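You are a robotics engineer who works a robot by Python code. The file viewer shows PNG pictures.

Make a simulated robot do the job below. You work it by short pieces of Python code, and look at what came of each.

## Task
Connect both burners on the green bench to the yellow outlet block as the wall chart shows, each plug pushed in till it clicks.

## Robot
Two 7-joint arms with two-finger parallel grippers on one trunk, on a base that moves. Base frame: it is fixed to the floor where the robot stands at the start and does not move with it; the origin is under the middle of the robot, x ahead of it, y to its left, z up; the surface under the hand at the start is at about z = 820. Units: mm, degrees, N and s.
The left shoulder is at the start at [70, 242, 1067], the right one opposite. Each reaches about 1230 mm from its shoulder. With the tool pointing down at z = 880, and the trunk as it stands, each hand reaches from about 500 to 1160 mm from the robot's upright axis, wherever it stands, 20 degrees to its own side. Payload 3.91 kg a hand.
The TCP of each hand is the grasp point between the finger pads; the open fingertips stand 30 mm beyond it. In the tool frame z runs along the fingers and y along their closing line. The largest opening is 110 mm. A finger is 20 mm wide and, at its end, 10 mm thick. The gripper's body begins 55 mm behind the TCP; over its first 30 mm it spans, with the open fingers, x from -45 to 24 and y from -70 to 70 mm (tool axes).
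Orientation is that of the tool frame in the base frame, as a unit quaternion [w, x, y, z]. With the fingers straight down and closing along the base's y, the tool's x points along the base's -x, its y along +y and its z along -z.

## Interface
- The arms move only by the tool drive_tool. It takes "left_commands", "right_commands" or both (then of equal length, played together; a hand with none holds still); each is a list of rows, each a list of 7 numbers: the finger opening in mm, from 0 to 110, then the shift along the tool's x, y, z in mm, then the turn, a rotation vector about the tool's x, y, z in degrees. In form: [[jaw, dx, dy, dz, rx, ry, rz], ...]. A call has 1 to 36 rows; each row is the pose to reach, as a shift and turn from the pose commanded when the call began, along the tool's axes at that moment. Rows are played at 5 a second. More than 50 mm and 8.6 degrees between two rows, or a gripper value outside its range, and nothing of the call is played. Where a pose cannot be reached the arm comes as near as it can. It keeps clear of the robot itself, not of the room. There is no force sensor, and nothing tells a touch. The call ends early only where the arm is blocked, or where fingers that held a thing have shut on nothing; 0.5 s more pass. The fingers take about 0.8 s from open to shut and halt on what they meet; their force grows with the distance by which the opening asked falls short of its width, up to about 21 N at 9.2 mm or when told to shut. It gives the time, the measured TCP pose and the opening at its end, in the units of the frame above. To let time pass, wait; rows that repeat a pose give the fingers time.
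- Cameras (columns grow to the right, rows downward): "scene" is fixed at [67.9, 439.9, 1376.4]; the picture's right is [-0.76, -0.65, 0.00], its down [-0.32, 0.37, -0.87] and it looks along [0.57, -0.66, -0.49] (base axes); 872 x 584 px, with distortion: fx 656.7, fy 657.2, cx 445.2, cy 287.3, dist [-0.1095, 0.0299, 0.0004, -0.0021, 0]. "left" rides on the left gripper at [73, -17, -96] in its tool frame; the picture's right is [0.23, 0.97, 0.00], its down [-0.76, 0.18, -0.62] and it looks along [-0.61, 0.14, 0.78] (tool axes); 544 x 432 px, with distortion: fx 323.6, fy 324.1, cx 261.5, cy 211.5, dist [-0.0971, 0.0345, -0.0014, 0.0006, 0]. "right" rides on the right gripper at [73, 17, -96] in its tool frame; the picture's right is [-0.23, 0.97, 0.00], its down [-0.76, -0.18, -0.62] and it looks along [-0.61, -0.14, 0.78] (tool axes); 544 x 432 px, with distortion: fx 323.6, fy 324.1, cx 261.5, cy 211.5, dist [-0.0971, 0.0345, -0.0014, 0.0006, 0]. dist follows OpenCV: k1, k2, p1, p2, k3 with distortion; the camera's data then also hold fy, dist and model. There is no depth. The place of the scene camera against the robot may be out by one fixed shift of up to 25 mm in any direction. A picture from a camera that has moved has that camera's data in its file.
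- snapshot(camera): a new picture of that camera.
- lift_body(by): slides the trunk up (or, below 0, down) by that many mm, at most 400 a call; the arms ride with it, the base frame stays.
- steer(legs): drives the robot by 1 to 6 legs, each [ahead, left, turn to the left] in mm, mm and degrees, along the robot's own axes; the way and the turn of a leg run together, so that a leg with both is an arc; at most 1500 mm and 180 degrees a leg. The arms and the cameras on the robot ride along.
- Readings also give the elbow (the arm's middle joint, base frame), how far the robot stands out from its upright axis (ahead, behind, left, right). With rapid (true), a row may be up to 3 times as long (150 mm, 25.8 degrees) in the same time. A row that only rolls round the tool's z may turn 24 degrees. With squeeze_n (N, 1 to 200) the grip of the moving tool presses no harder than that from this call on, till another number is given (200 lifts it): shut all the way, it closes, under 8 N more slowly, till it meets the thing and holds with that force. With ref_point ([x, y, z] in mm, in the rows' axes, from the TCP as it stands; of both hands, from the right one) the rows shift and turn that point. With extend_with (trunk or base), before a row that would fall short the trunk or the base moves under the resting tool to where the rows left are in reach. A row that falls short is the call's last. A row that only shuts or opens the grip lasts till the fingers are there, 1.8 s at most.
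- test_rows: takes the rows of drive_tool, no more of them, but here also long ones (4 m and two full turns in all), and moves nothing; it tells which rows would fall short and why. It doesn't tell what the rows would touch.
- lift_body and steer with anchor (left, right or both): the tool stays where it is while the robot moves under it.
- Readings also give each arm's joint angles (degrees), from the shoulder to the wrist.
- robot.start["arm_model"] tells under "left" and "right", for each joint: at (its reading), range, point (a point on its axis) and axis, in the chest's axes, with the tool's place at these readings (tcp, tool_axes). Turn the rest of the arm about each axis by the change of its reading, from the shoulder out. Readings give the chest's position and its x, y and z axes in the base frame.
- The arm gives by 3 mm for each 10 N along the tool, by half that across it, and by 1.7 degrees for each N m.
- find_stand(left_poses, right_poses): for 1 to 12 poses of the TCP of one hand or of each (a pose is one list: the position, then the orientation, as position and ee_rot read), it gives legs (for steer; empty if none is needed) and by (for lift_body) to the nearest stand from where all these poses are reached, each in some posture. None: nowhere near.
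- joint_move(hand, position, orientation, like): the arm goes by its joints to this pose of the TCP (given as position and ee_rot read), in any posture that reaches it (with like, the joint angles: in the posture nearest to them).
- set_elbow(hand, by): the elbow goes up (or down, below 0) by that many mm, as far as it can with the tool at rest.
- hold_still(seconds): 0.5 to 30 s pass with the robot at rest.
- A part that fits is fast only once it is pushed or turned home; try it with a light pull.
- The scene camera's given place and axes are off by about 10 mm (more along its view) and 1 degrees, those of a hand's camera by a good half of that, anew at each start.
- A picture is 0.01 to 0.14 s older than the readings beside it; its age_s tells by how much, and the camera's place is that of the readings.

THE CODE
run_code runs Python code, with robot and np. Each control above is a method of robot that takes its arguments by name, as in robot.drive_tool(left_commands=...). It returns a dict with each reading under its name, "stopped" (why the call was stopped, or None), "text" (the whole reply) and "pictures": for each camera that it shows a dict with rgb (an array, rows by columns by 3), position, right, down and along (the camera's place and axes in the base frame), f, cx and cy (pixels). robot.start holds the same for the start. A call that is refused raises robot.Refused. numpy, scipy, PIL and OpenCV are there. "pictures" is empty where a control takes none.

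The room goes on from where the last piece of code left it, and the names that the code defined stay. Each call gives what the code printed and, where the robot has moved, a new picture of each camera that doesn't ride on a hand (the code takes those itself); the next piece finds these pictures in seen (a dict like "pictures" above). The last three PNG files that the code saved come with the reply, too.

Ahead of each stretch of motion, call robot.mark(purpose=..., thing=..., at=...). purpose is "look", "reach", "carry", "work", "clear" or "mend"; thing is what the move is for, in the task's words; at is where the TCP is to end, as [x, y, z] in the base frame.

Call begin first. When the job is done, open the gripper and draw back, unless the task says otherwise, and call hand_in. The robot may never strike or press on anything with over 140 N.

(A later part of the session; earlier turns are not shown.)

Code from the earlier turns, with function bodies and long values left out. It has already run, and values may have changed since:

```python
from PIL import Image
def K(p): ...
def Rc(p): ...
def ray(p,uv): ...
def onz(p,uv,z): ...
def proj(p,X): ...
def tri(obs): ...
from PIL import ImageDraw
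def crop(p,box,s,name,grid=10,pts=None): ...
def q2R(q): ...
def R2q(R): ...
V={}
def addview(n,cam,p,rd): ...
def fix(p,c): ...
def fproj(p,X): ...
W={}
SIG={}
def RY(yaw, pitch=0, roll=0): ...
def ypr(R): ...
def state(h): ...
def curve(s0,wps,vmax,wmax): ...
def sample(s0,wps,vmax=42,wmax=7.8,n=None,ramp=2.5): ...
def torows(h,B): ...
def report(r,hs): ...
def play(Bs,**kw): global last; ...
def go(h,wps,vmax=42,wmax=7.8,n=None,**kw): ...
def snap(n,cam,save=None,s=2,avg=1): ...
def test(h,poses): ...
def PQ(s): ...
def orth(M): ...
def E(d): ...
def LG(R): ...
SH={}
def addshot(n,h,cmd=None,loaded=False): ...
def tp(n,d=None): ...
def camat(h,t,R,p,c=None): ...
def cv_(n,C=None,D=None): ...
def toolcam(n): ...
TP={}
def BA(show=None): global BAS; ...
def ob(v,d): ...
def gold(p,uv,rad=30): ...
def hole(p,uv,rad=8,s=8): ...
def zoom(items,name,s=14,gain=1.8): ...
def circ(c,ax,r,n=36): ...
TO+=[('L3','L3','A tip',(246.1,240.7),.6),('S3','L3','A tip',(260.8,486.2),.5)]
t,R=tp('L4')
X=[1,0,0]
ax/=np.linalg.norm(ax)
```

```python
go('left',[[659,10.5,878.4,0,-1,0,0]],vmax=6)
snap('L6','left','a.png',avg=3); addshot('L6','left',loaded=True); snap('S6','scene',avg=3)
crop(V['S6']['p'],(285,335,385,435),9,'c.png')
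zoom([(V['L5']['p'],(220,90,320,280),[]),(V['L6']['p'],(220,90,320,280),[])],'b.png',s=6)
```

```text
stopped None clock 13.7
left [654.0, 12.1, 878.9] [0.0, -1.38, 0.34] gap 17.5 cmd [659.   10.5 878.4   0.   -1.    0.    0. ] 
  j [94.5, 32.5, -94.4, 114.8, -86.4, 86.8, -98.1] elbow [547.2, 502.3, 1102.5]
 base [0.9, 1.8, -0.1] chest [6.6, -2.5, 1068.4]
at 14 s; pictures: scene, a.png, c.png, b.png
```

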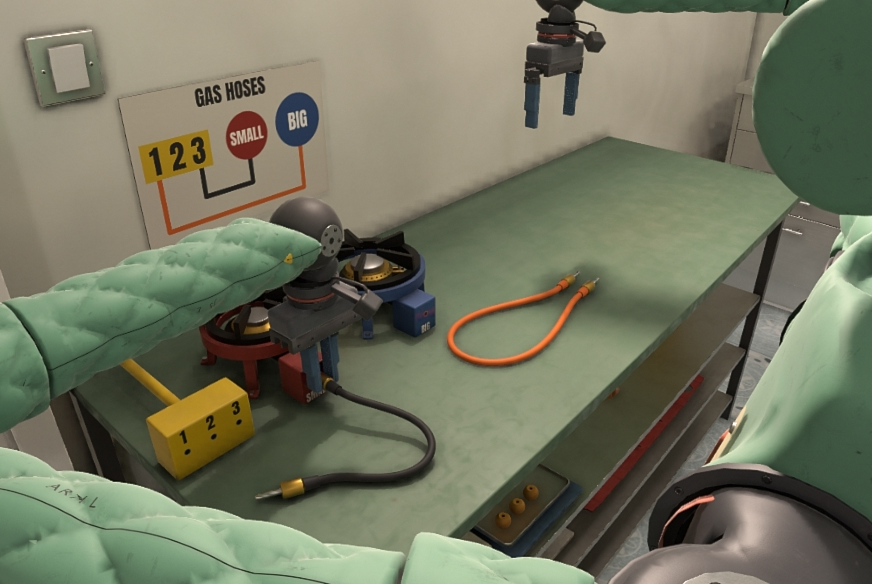

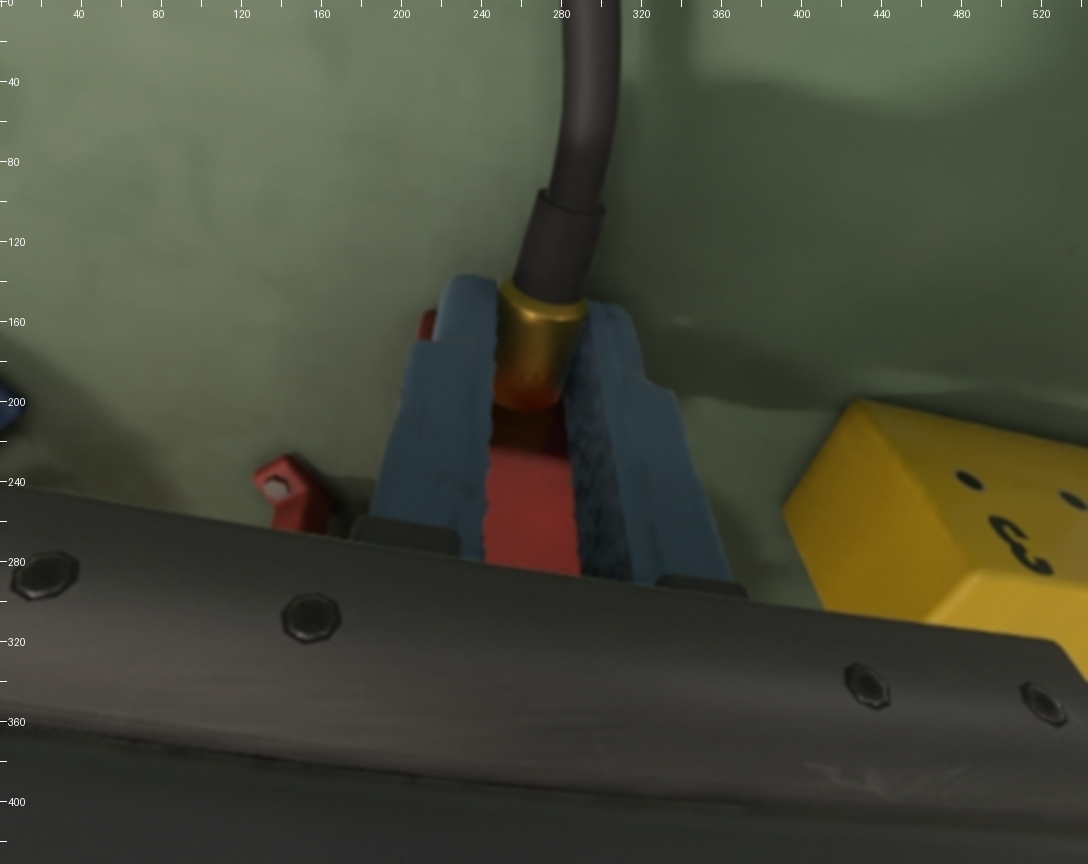

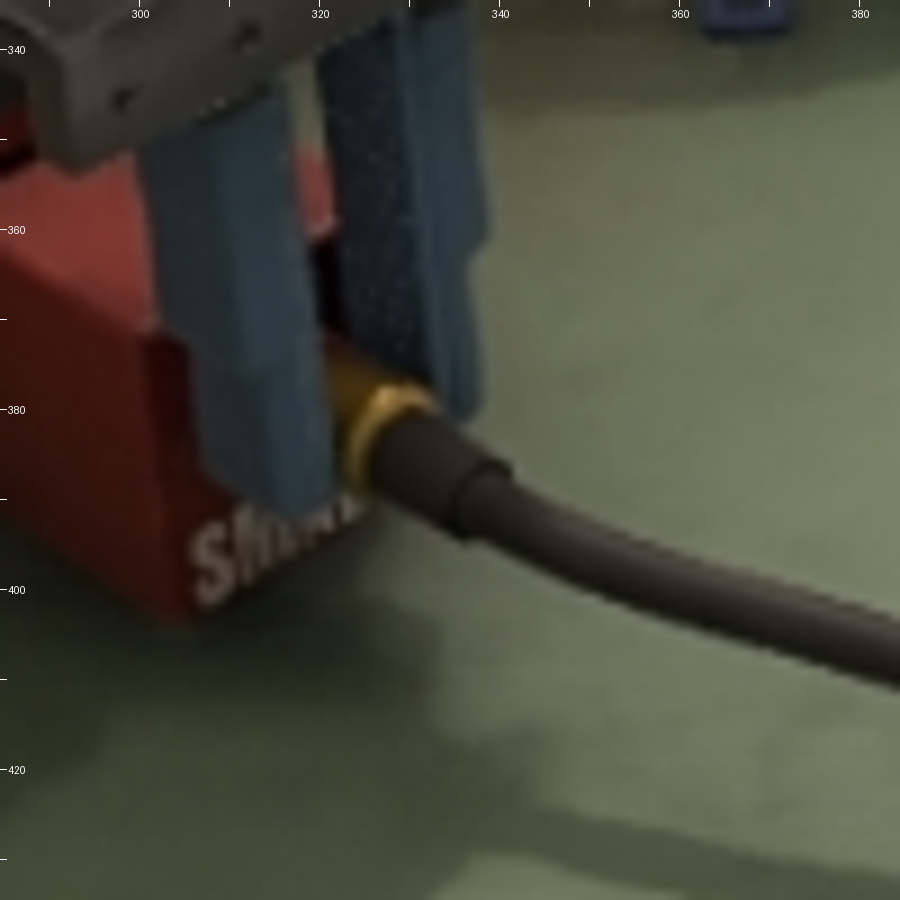

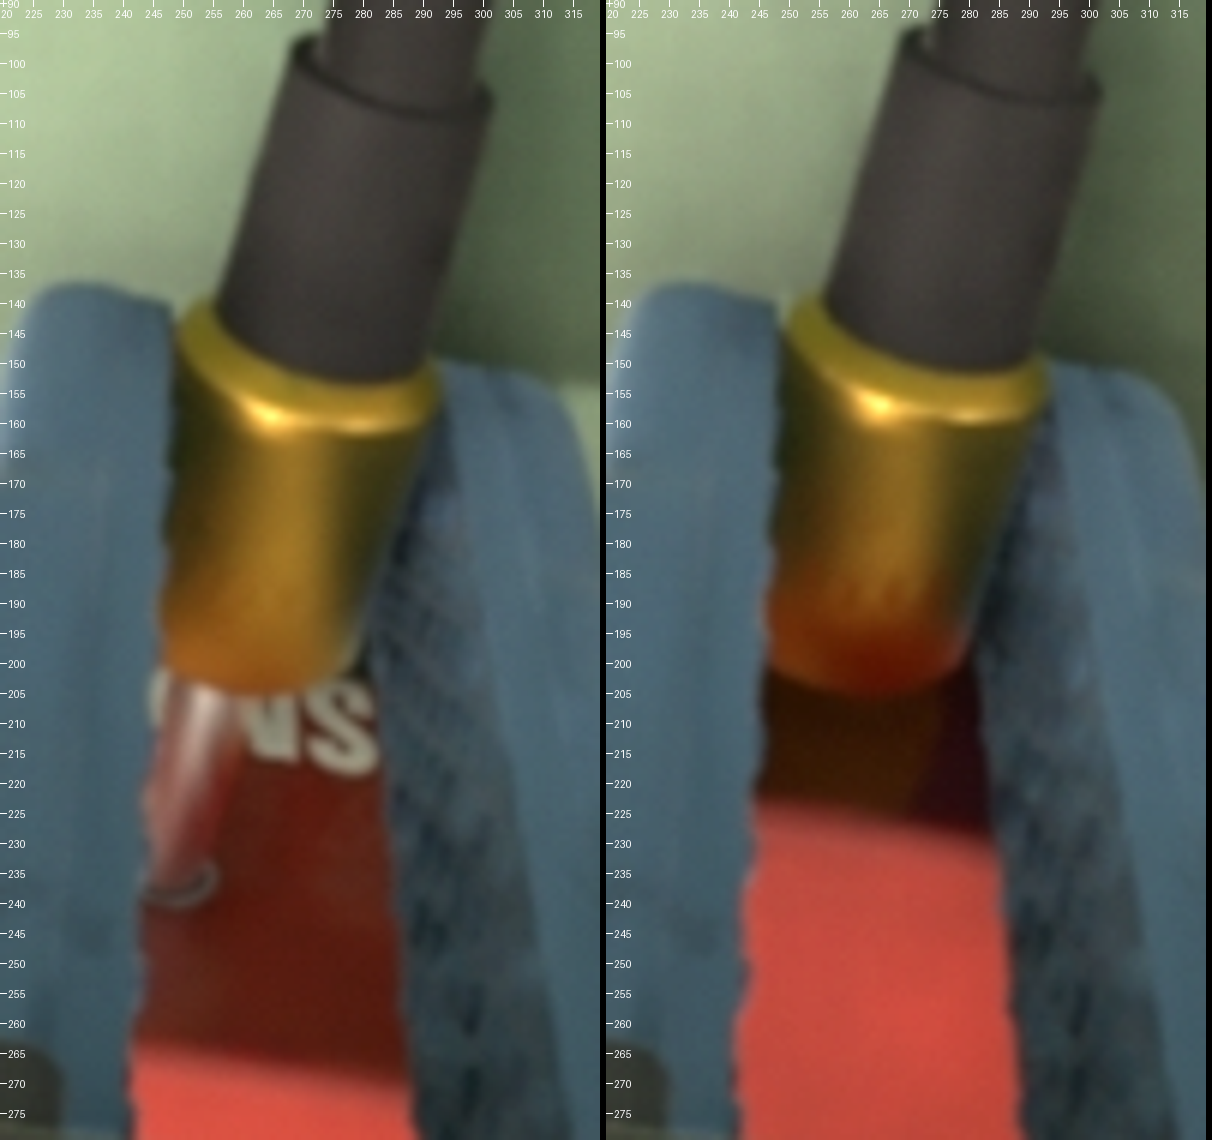

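```python
def autoh(v,names,rad=9):
    for n in names:
        uv=fproj(cv_(v),W[n])[0]
        if 8<uv[0]<536 and 8<uv[1]<420: print(n,uv); ob(v,{n:hole(V[v]['p'],uv,rad)})
autoh('L5',['s3','s2'],10); ob('L6',{'s3':hole(V['L6']['p'],(485,239.5),11)})
ob('L5',{'red hole':(247.3,234.3)})
ob('L6',{'red screw R':(137.6,243)}); ob('L0',{'red screw R':(147,87.8)})
BA(['s1','s2','s3','hole','A ','spot','screw'])
for n in('L4','L5','L6'):
    t,R=tp(n);print(n,t,ypr(R),'hole in tool',R.T@(W['red hole']-t))
tc=toolcam('L5')
print('top edge',onz(cv_('L5'),(265,268.5),873),onz(cv_('L6'),(265,227.5),873))
print('sleeve front top',onz(tc,(259,205.7),26-9),onz(tc,(259,205.7),26-8),'rear top',onz(tc,(270,161),26.4-9),'boot front',onz(tc,(272,152.5),26.4-7),'boot rear',onz(tc,(284.5,107.5),26.8-7))
```

```text
s3 [456.7 270.9]
hole [457.17, 270.85] [ 6.3 14. ]
s2 [505.9 279.4]
hole [506.46, 279.14] [ 5.6 14.3]
hole [484.2, 239.82] [ 5.5 15.5]
scene [-3.64, -14.6, -7.58, -0.05, 0.08, -0.31] +- [3.2 3.5 2.  0.2 0.2 0.1]
left [-2.57, 0.71, 4.05, 0.04, 0.39, -0.12] +- [0.5 0.4 0.5 0.2 0.2 0.1]
right [1.42, -2.5, 14.69, -0.14, 0.18, 0.07] +- [1.5 1.4 0.7 0.6 0.6 0.3]
off {'left': array([-1.7,  0.9,  0.7]), 'right': array([ 0., -1.,  0.])}
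s1 [668.  207.7 852.9] +- [0.7 0.8 0.8] {'L0': 0.1, 'L1': 0.3, 'L2': 0.1, 'L4': 0.1, 'S0': 0.2}
s2 [668.  171.7 852.9] +- [0.6 0.7 0.8] {'L0': 0.2, 'L1': 0.1, 'L2': 0.1, 'L4': 0.1, 'L5': 0.1, 'S0': 0.2}
s3 [668.  135.8 852.7] +- [0.6 0.6 0.7] {'L0': 0.1, 'L2': 0.2, 'L3': 0.1, 'L4': 0.3, 'L5': 0.1, 'L6': 0.0, 'S0': 0.1}
red hole [667.2  11.7 853.2] +- [0.8 0.5 1. ] {'L0': 0.4, 'L4': 0.3, 'L5': 0.1, 'S0': 0.1}
blue screw [ 725.6 -137.5  824.7] +- [2.5 2.5 3.7] {'L0': 0.3, 'S0': 0.4}
red screw L [738.6  72.  824.3] +- [1.8 0.9 2.6] {'L0': 0.4, 'L1': 0.6, 'S0': 0.7}
kA tip [578.5 170.8 829.6] +- [0.7 0.9 1.3] {'L1': 0.3, 'L2': 0.1, 'S0': 0.1}
kA c [577.5 130.1 827.4] +- [0.5 0.6 1. ] {'L1': 0.6, 'L2': 0.3, 'S0': 0.1}
spot [458.8  75.7 818. ] +- [1.  0.8 1.3] {'L2': 0.1, 'S0': 0.2}
red screw R [736.8 -49.7 825.9] +- [2.6 1.2 2.9] {'L0': 0.1, 'L6': 0.0}
A tip [-41.8   0.4  25. ] +- [0.7 0.4 0.8] [('L3', 0.1), ('S3', 0.2)]
L4 [610.1  11.1 876.9] [ 0.2 -0.  -0.1] hole in tool [-57.1   0.5  23.7]
L5 [628.9  11.4 879.9] [ 0.2 -0.5 -0.1] hole in tool [-38.6   0.3  26.3]
L6 [653.7  11.3 879.3] [-0.  -1.4  0.3] hole in tool [-14.1   0.3  25.7]
top edge [668.4  20.9 873. ] [668.5  14.6 873. ]
sleeve front top [-12.8   0.2  17. ] [-13.6   0.4  18. ] rear top [ 9.2 -0.5 17.4] boot front [11.9 -0.4 19.4] boot rear [30.3 -0.5 19.8]
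at 14 s; pictures: none, as the robot has not moved
```

```python
go('left',[[661.5,10.5,878.4,0,-1,0,0]],vmax=6)
snap('L7','left',avg=3); addshot('L7','left',loaded=True)
hole(V['L7']['p'],(485,239.5),11)
zoom([(V['L6']['p'],(220,90,320,280),[]),(V['L7']['p'],(220,90,320,280),[])],'b.png',s=6)
```

```text
stopped None clock 14.3
left [655.1, 10.9, 879.1] [-0.11, -1.6, 0.46] gap 17.9 cmd [661.5  10.5 878.4   0.   -1.    0.    0. ] 
  j [94.4, 32.4, -94.4, 114.4, -86.3, 86.9, -98.4] elbow [544.5, 502.2, 1103.1]
 base [1.0, 1.8, -0.1] chest [6.2, -2.5, 1068.4]
hole [486.28, 237.69] [ 5.5 15.4]
at 14 s; pictures: scene, b.png
```

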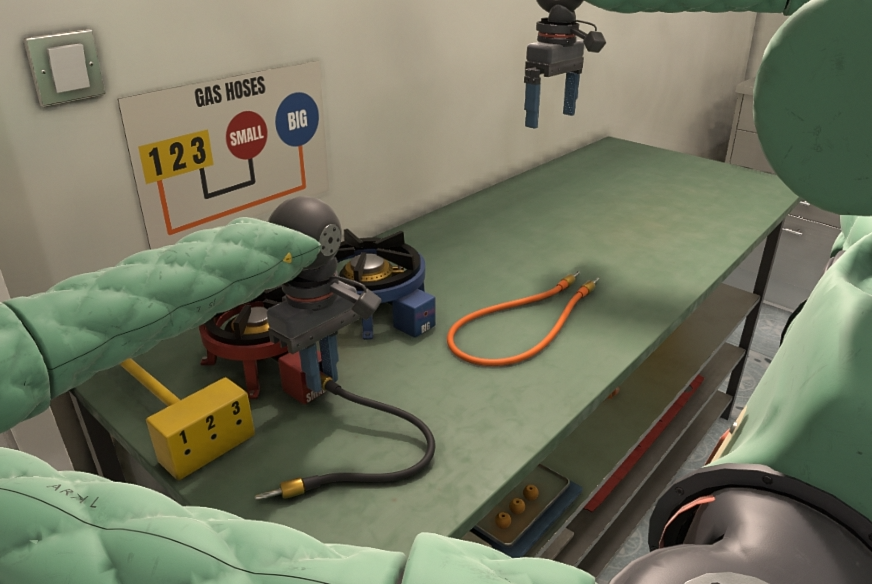

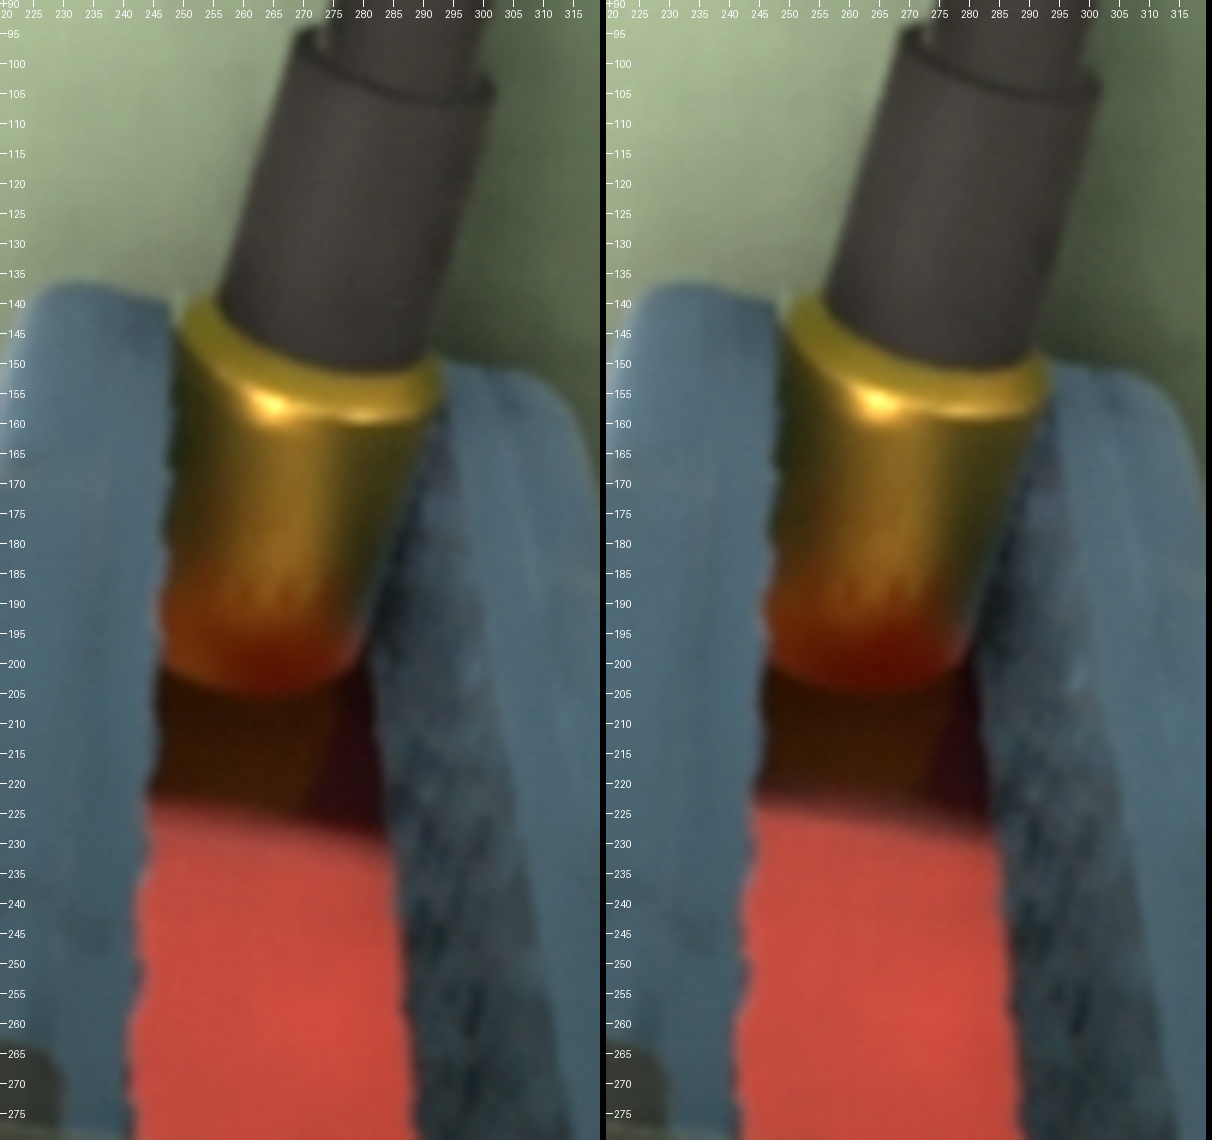

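```python
robot.mark(purpose='work',thing='light pull on the plug in the SMALL burner',at=[653,10.5,878])
go('left',[[653.5,10.5,878.4,0,-1,0,0]],vmax=6)
snap('L8','left',avg=3); addshot('L8','left',loaded=True)
hole(V['L8']['p'],(482,242),11)
zoom([(V['L7']['p'],(220,90,320,280),[]),(V['L8']['p'],(220,90,320,280),[])],'b.png',s=6)
def edges(v,u,v0,v1,ch=0,w=3):
    g=V[v]['p']['rgb'][v0:v1,u-w:u+w+1,ch].astype(float).mean(1); d=np.abs(np.diff(g)); k=d.argmax(); a=max(k-3,0);b=k+4
    return round(float(v0+.5+(np.arange(len(d))[a:b]*d[a:b]).sum()/d[a:b].sum()),2)
for v in('L6','L7','L8'): print(v,edges(v,272,145,156),edges(v,260,198,212),edges(v,265,215,240))
```

```text
stopped None clock 15.3
left [654.7, 11.0, 878.6] [0.0, -0.69, 0.23] gap 17.7 cmd [653.5  10.5 878.4   0.   -1.    0.    0. ] 
  j [94.5, 32.7, -94.4, 115.3, -87.2, 86.6, -97.7] elbow [543.4, 504.0, 1101.9]
 base [1.2, 1.8, -0.1] chest [9.7, -3.7, 1069.0]
hole [486.46, 238.46] [ 7.1 17.2]
L6 151.2 204.85 227.45
L7 150.87 204.36 226.52
L8 150.77 204.67 225.49
at 15 s; pictures: scene, b.png
```

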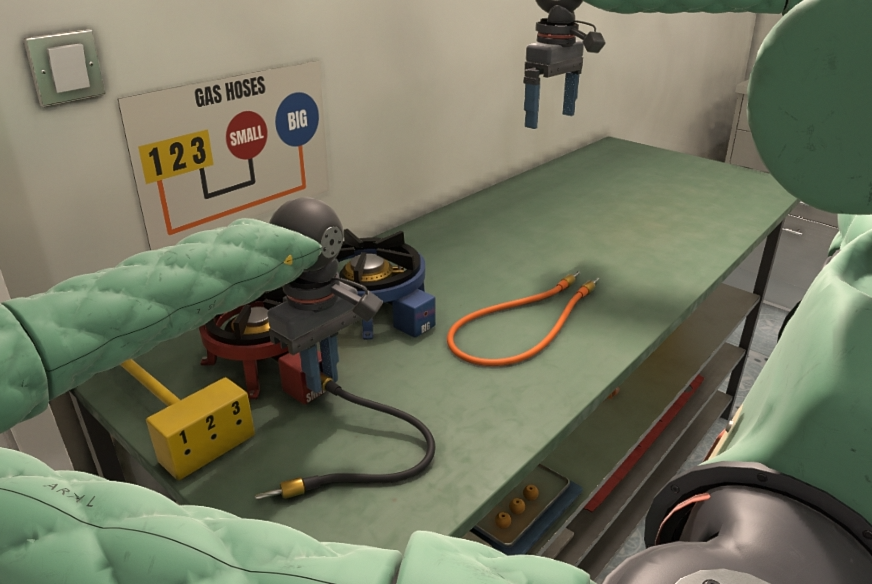

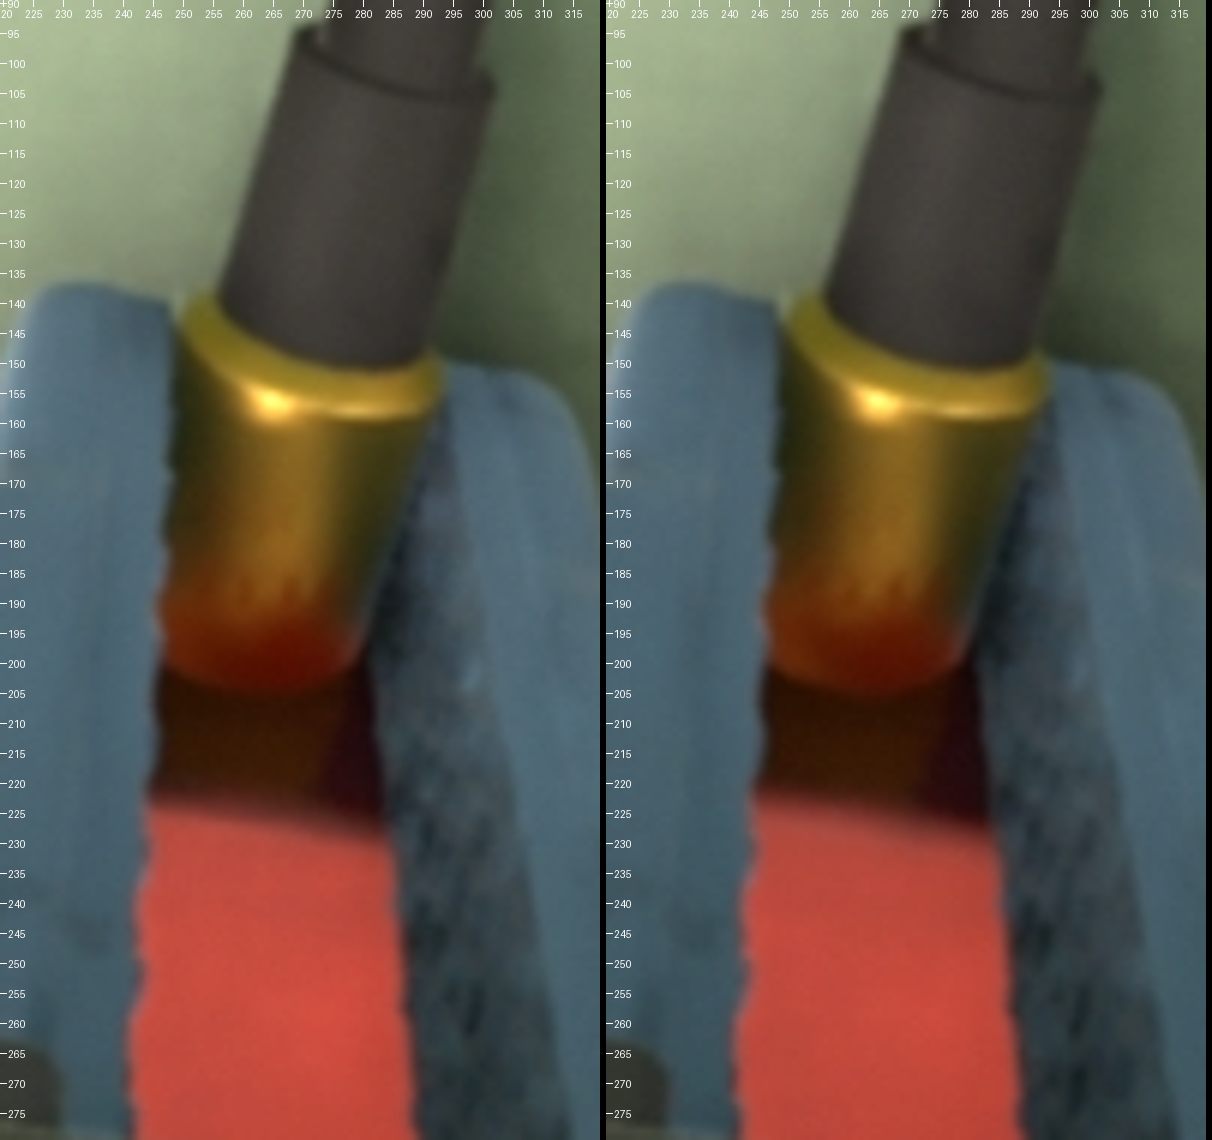

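```python
robot.mark(purpose='clear',thing='plug in the SMALL burner',at=[653,10.5,878])
r=play({'left':[np.r_[state('left')[:6],36]]})
snap('L9','left','a.png',avg=3); addshot('L9','left'); snap('S9','scene',avg=3)
hole(V['L9']['p'],(480,244),11)
zoom([(V['L8']['p'],(220,90,320,280),[]),(V['L9']['p'],(220,90,320,280),[])],'b.png',s=6)
for v in('L9',): print(v,edges(v,272,145,165),edges(v,260,198,220),edges(v,265,220,245))
crop(V['S9']['p'],(245,455,355,520),11,'c.png')
```

```text
stopped None clock 16.2
left [651.4, 11.5, 880.2] [-0.12, -1.03, -0.23] gap 35.5 cmd [653.5  10.5 878.4   0.   -1.    0.   36. ] 
  j [94.4, 32.8, -94.2, 115.4, -86.8, 86.5, -97.7] elbow [544.9, 504.4, 1101.5]
 base [0.9, 1.8, -0.1] chest [8.2, -2.0, 1068.1]
hole [482.75, 243.26] [ 5.6 15.3]
L9 157.67 210.01 230.46
at 16 s; pictures: scene, a.png, b.png, c.png
```

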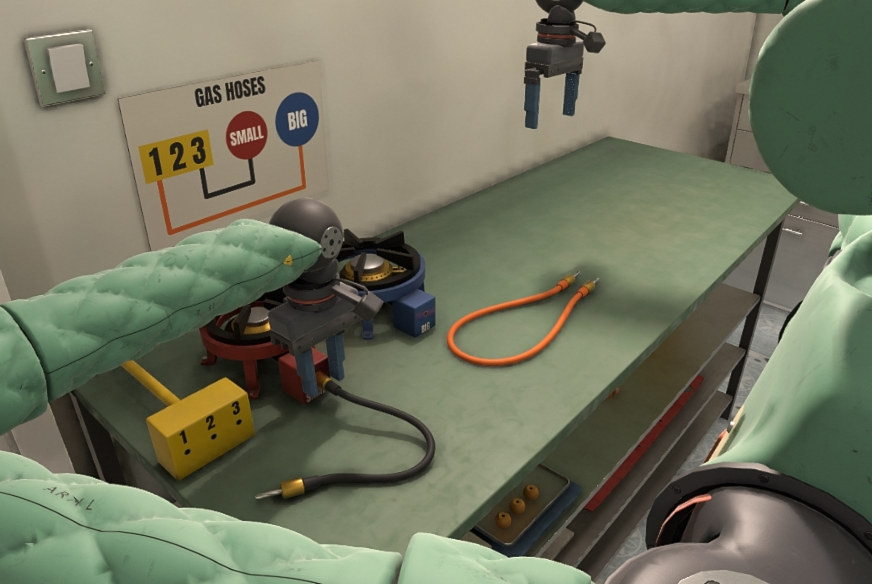

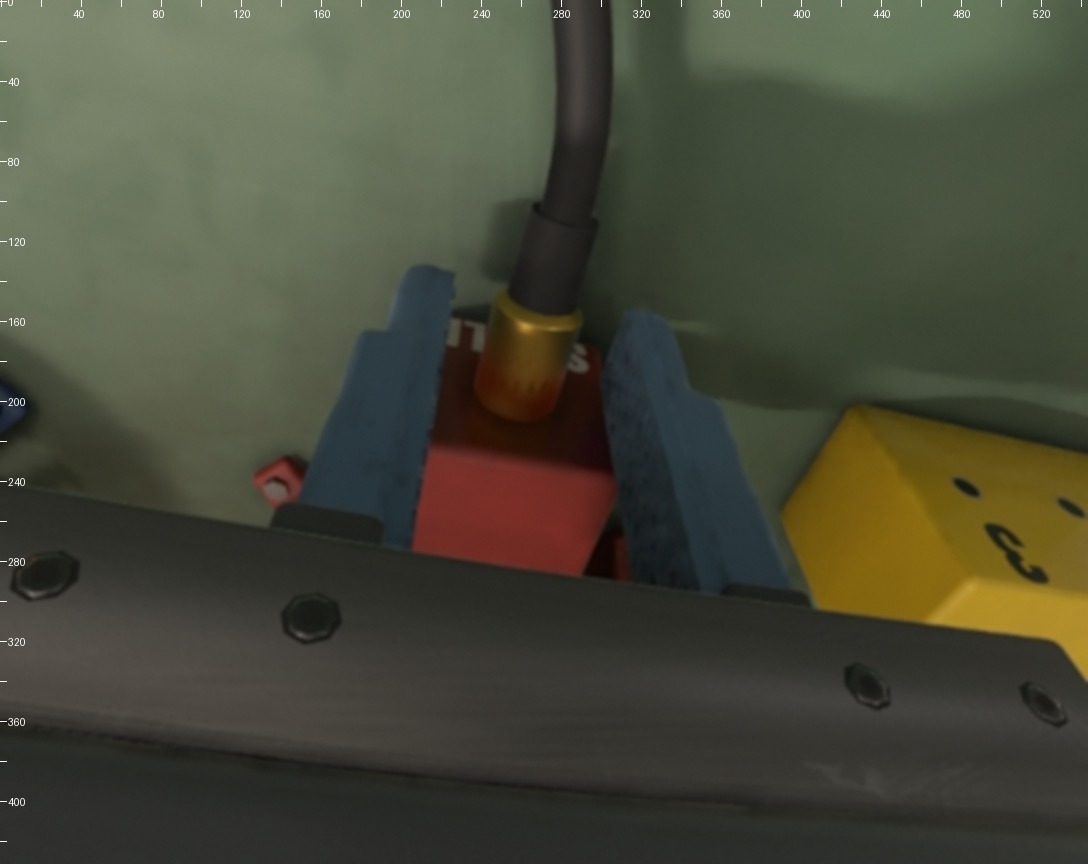

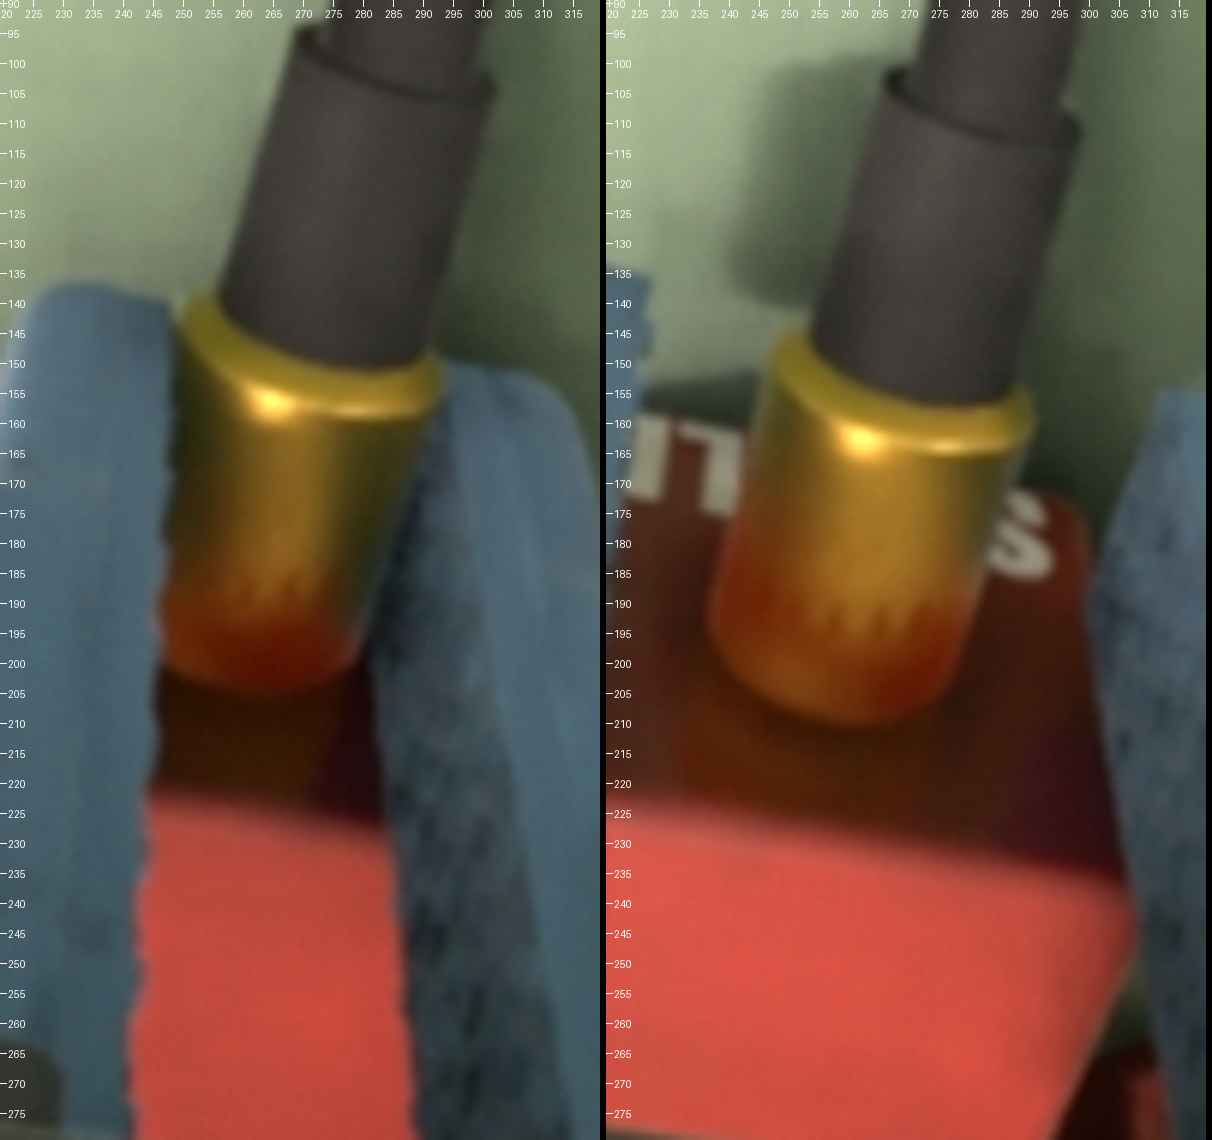

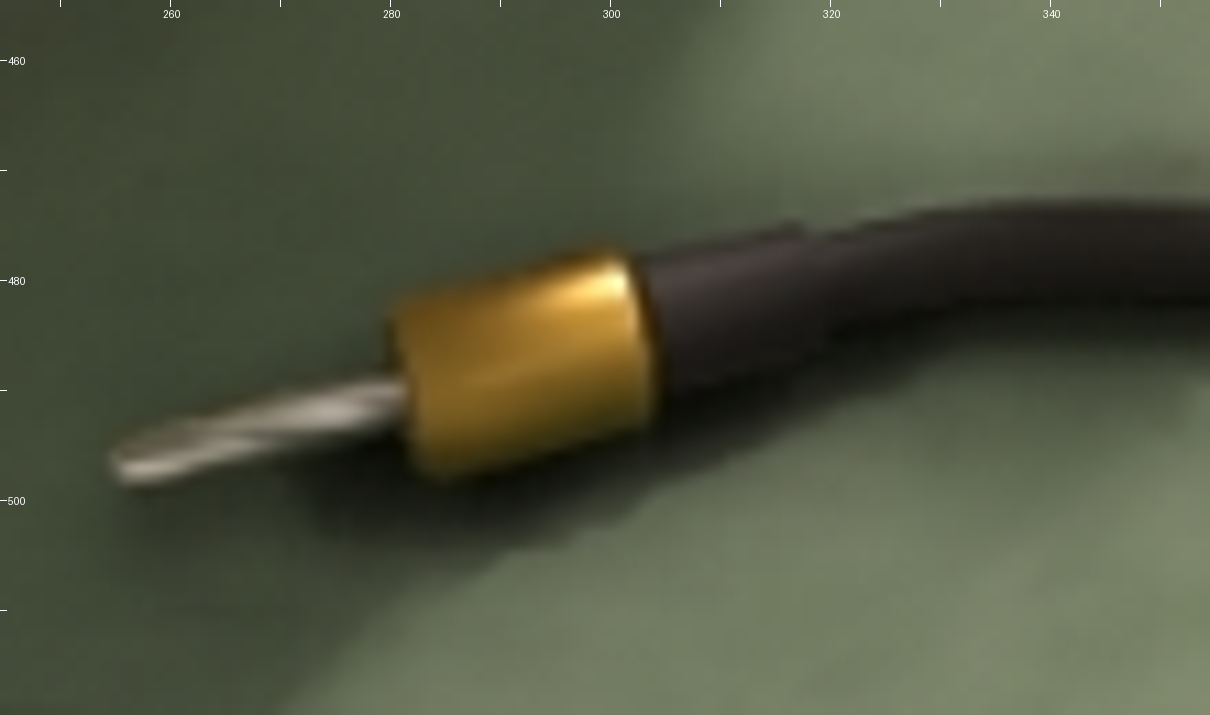

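```python
ob('L9',{'s3':(482.75,243.26)}); 
uvc=gold(V['S9']['p'],(292,488),18); print(uvc)
c=onz(cv_('S9'),uvc,827.6)
for z in(826,828,830,833,836):
    tpt=onz(cv_('S9'),(255.3,496.8),z); d=tpt-c; print(c,tpt,np.linalg.norm(d),np.degrees(np.arctan2(d[1],d[0])))
```

```text
(292.2886319845857, 487.72870905587666)
[551.7 146.6 827.6] [573.4 182.9 826. ] 42.27675538217332 59.13819965753027
[551.7 146.6 827.6] [571.6 183.8 828. ] 42.170524643131145 61.84350228379306
[551.7 146.6 827.6] [569.8 184.7 830. ] 42.25323785444778 64.55274831500103
[551.7 146.6 827.6] [567.2 186.1 833. ] 42.72849204817806 68.59763886818563
[551.7 146.6 827.6] [564.5 187.5 836. ] 43.6120182467654 72.58474236153627
at 16 s; pictures: none, as the robot has not moved
```

```python
robot.mark(purpose='reach',thing='other plug of the black hose',at=[552,145,851])
go('left',[[644,11.5,912,2,0,0,38],[590,90,922,38,0,0,38],[553,144.5,897,64,2,0,38]],vmax=32)
snap('L10','left','a.png',avg=3); addshot('L10','left'); snap('S10','scene',avg=3)
crop(V['L10']['p'],(200,50,340,200),7,'b.png')
crop(V['S10']['p'],(245,425,355,520),9,'c.png')
```

```text
stopped None clock 18.8
left [549.5, 145.4, 898.2] [64.17, 1.97, 0.12] gap 35.5 cmd [553.  144.5 897.   64.    2.    0.   38. ] 
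  j [99.3, 49.7, -96.9, 133.3, -86.8, 87.7, -32.7] elbow [441.9, 630.2, 1121.3]
 base [1.0, 1.8, -0.1] chest [8.3, -2.5, 1067.1]
at 19 s; pictures: scene, a.png, b.png, c.png
```

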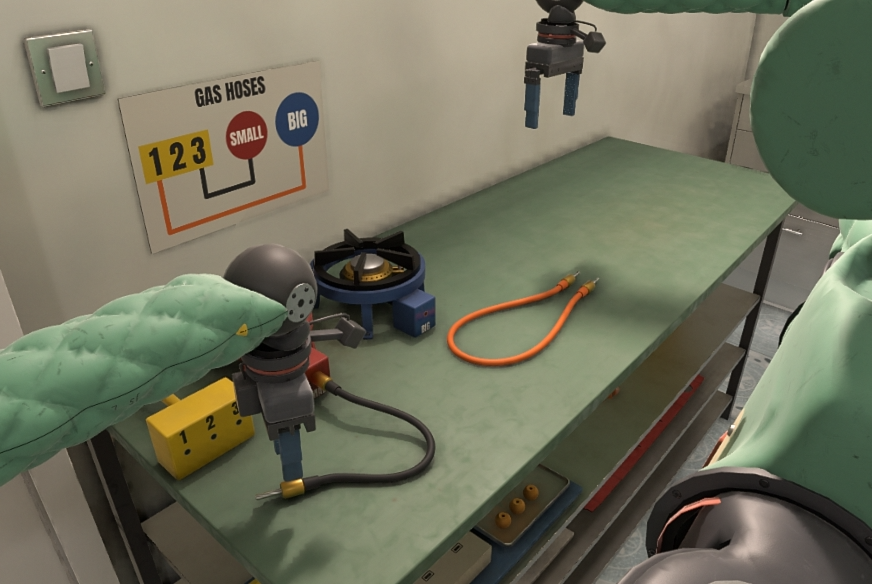

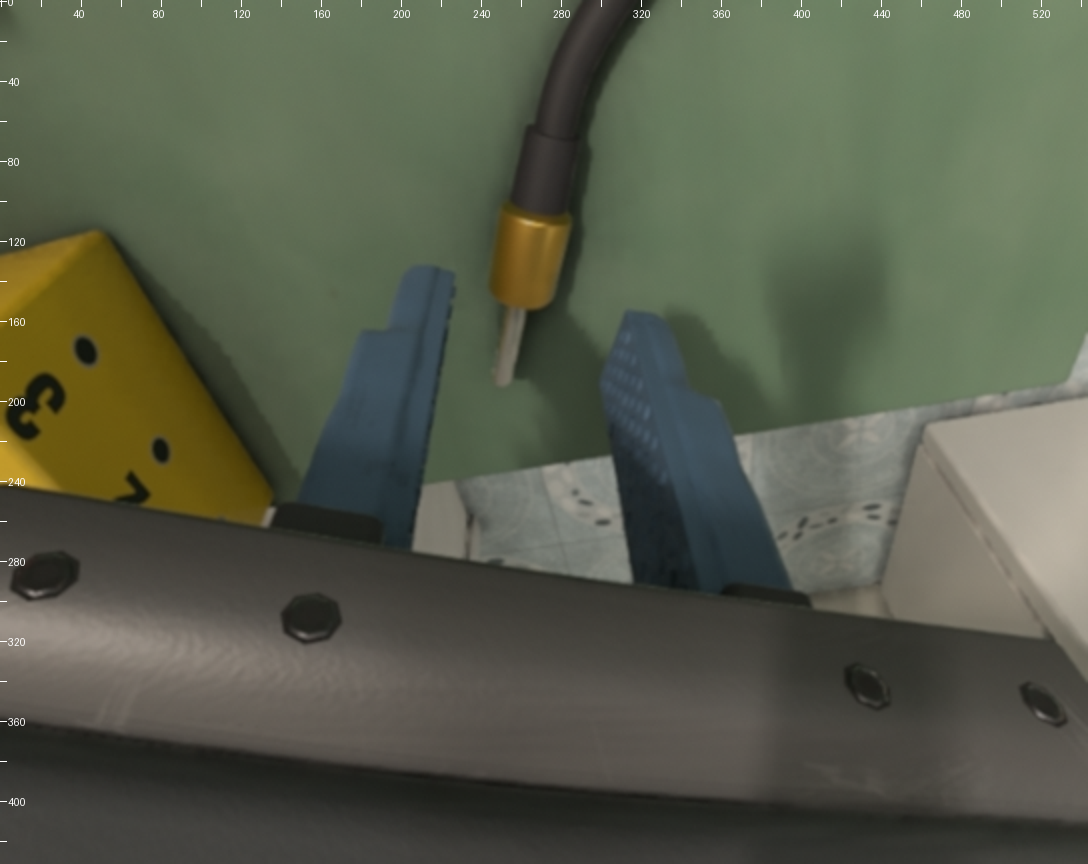

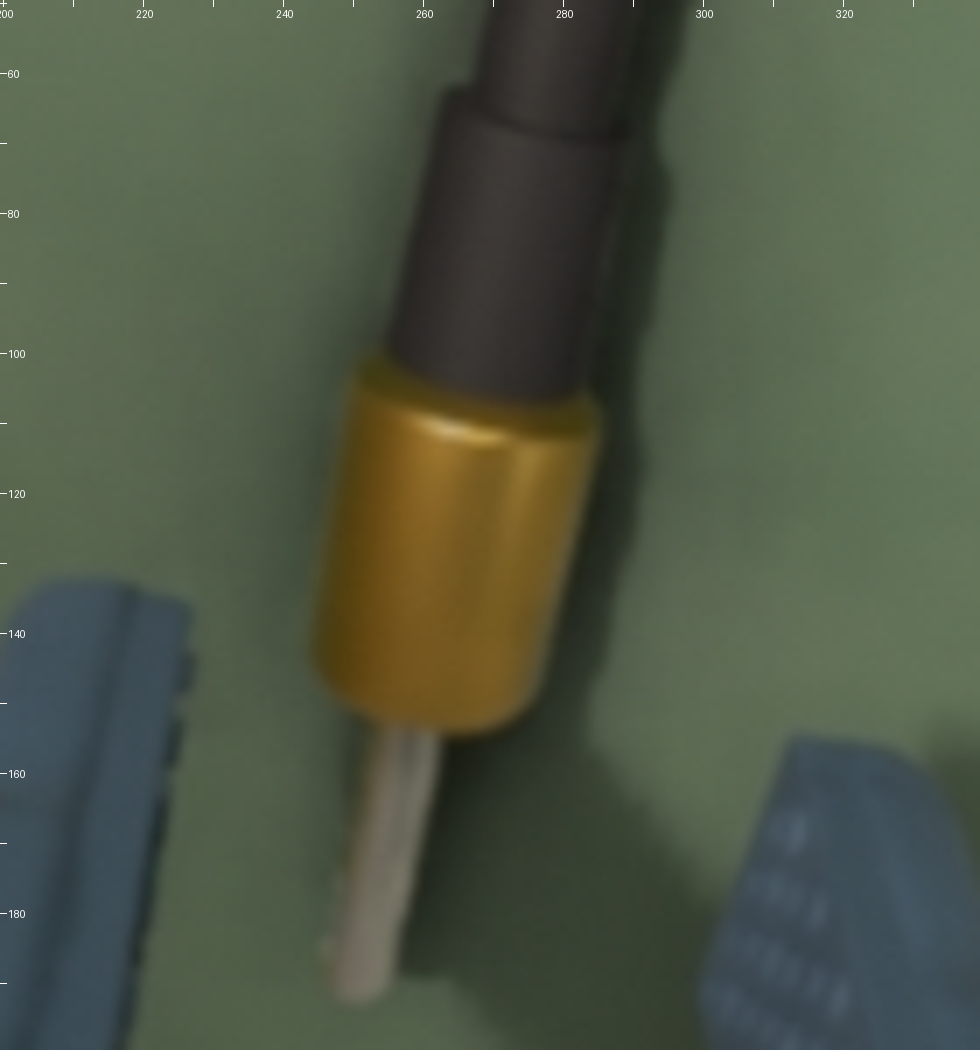

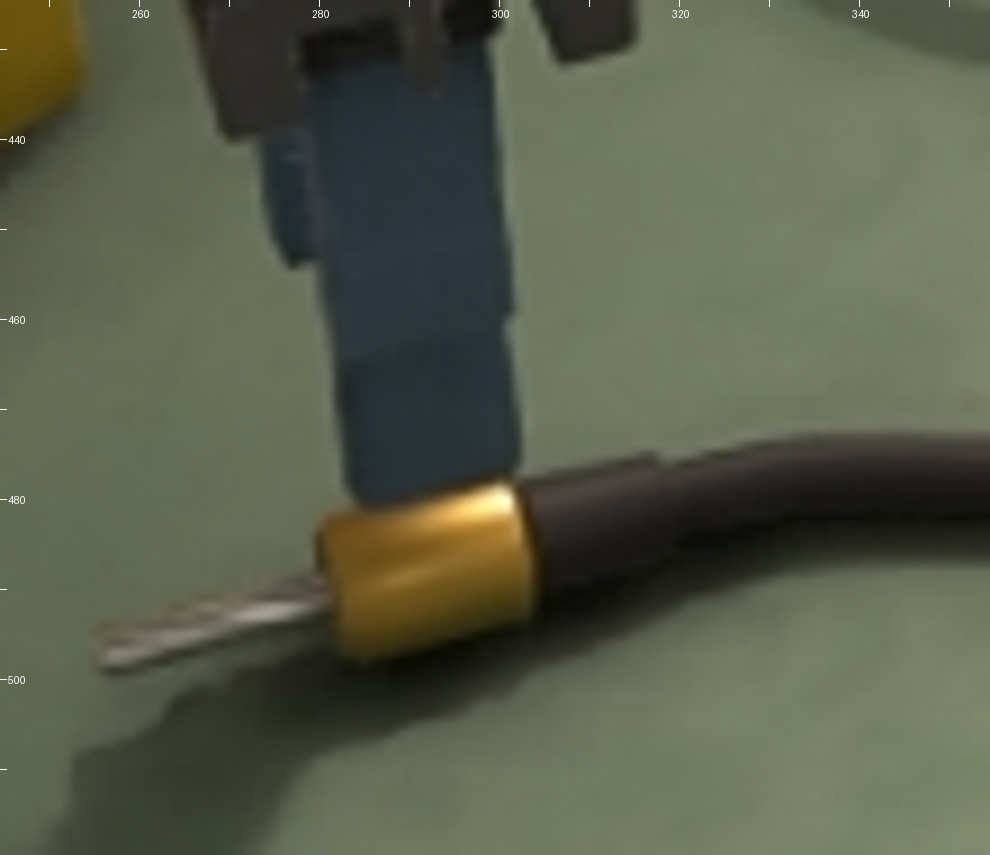

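```python
autoh('L10',['s3','s2'],12)
ob('L10',{'kB2 tip':(250.7,190.3),'kB2 c':(264.7,125.4)});ob('S9',{'kB2 tip':(255.3,496.8),'kB2 c':(292.1,487.7)});SIG['kB2 c']=.5;SIG['kB2 tip']=.5
BA(['s3','kB2'])
def axis(k):
    d=W[k+' tip']-W[k+' c']; print(k,'len',np.linalg.norm(d),'yaw',np.degrees(np.arctan2(d[1],d[0])),'pitch',np.degrees(np.arcsin(d[2]/np.linalg.norm(d))))
axis('kB2')
t,R=tp('L10');print(t,ypr(R),R.T@(W['kB2 c']-t),R.T@(W['kB2 tip']-t))
t,R=tp('L2');print(t,ypr(R),R.T@(W['kA c']-t),R.T@(W['kA tip']-t))
for n in SH:
    if not SH[n]['loaded']: print(n,tp(n)[0]-SH[n]['cmd'][0])
```

```text
s3 [ 40.5 175.2]
hole [42.4, 174.99] [10.3 14.9]
s2 [ 78.1 224.8]
hole [80.0, 224.77] [ 8.3 12.7]
scene [-2.25, -14.29, -8.02, -0.03, 0.0, -0.3] +- [3.  3.4 1.9 0.2 0.2 0.1]
left [-2.68, 0.7, 4.04, 0.04, 0.42, -0.12] +- [0.5 0.4 0.5 0.2 0.2 0.1]
right [1.42, -2.5, 14.69, -0.14, 0.18, 0.07] +- [1.5 1.4 0.7 0.6 0.6 0.3]
off {'left': array([-2. ,  0.9,  0.8]), 'right': array([ 0., -1.,  0.])}
s3 [667.8 135.8 852.7] +- [0.5 0.6 0.7] {'L0': 0.2, 'L10': 0.1, 'L2': 0.2, 'L3': 0.1, 'L4': 0.3, 'L5': 0.1, 'L6': 0.0, 'L9': 0.0, 'S0': 0.1}
kB2 tip [568.  185.1 830.9] +- [0.6 0.7 0.9] {'L10': 0.2, 'S9': 0.4}
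kB2 c [551.1 146.9 827.8] +- [0.6 0.6 1. ] {'L10': 0.1, 'S9': 0.1}
kB2 len 41.93049179378263 yaw 66.14868255566128 pitch 4.210605222449141
[550.7 145.4 897.8] [64.1  2.   0.2] [ 0.9 -0.  69.9] [-40.9   1.4  68.3]
[576.9 129.5 897.7] [88.5  1.9  0.1] [ 1.7 -0.5 70.3] [-39.1  -0.5  69.5]
L0 [-1.1  0.4  0.1]
R0 [ 0.  -1.3  0.1]
L1 [-2.5  0.8  1. ]
L2 [-2.1  1.5  0.7]
L3 [-1.2  1.4  1.7]
L4 [-3.   0.6  0.4]
L9 [-1.9  1.1  1. ]
L10 [-2.3  0.9  0.8]
at 19 s; pictures: none, as the robot has not moved
```

```python
R=RY(66.1,3.5); t=W['kB2 c']-R@np.array([-1.5,0,25])-np.array([-2,1,1.2]); print(t)
go('left',[[*t,66.1,3.5,0,36]],vmax=20)
r=play({'left':[np.r_[state('left')[:6],0]]})
snap('L11','left','a.png',avg=3); addshot('L11','left'); snap('S11','scene',avg=3)
zoom([(V['L3']['p'],(220,90,320,280),[]),(V['L11']['p'],(220,90,320,280),[])],'b.png',s=6)
zoom([(V['L11']['p'],(230,205,270,255),[]),(V['S11']['p'],(248,475,298,515),[])],'c.png',s=14)
```

```text
[551.9 143.1 851.5]
stopped None clock 20.1
left [549.0, 143.0, 853.2] [65.92, 3.46, 0.08] gap 35.5 cmd [551.9 143.1 851.5  66.1   3.5   0.   36. ] 
  j [96.6, 48.7, -100.0, 133.7, -92.4, 86.2, -29.3] elbow [451.4, 625.6, 1105.7]
 base [1.0, 1.8, -0.1] chest [8.3, -2.5, 1067.0]
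stopped None clock 20.7
left [549.3, 142.9, 853.1] [66.07, 3.46, 0.07] gap 17.6 cmd [551.9 143.1 851.5  66.1   3.5   0.    0. ] 
  j [96.6, 48.7, -100.0, 133.6, -92.3, 86.3, -29.3] elbow [452.9, 624.4, 1105.8]
 base [1.0, 1.8, -0.1] chest [8.3, -2.5, 1067.0]
at 21 s; pictures: scene, a.png, b.png, c.png
```

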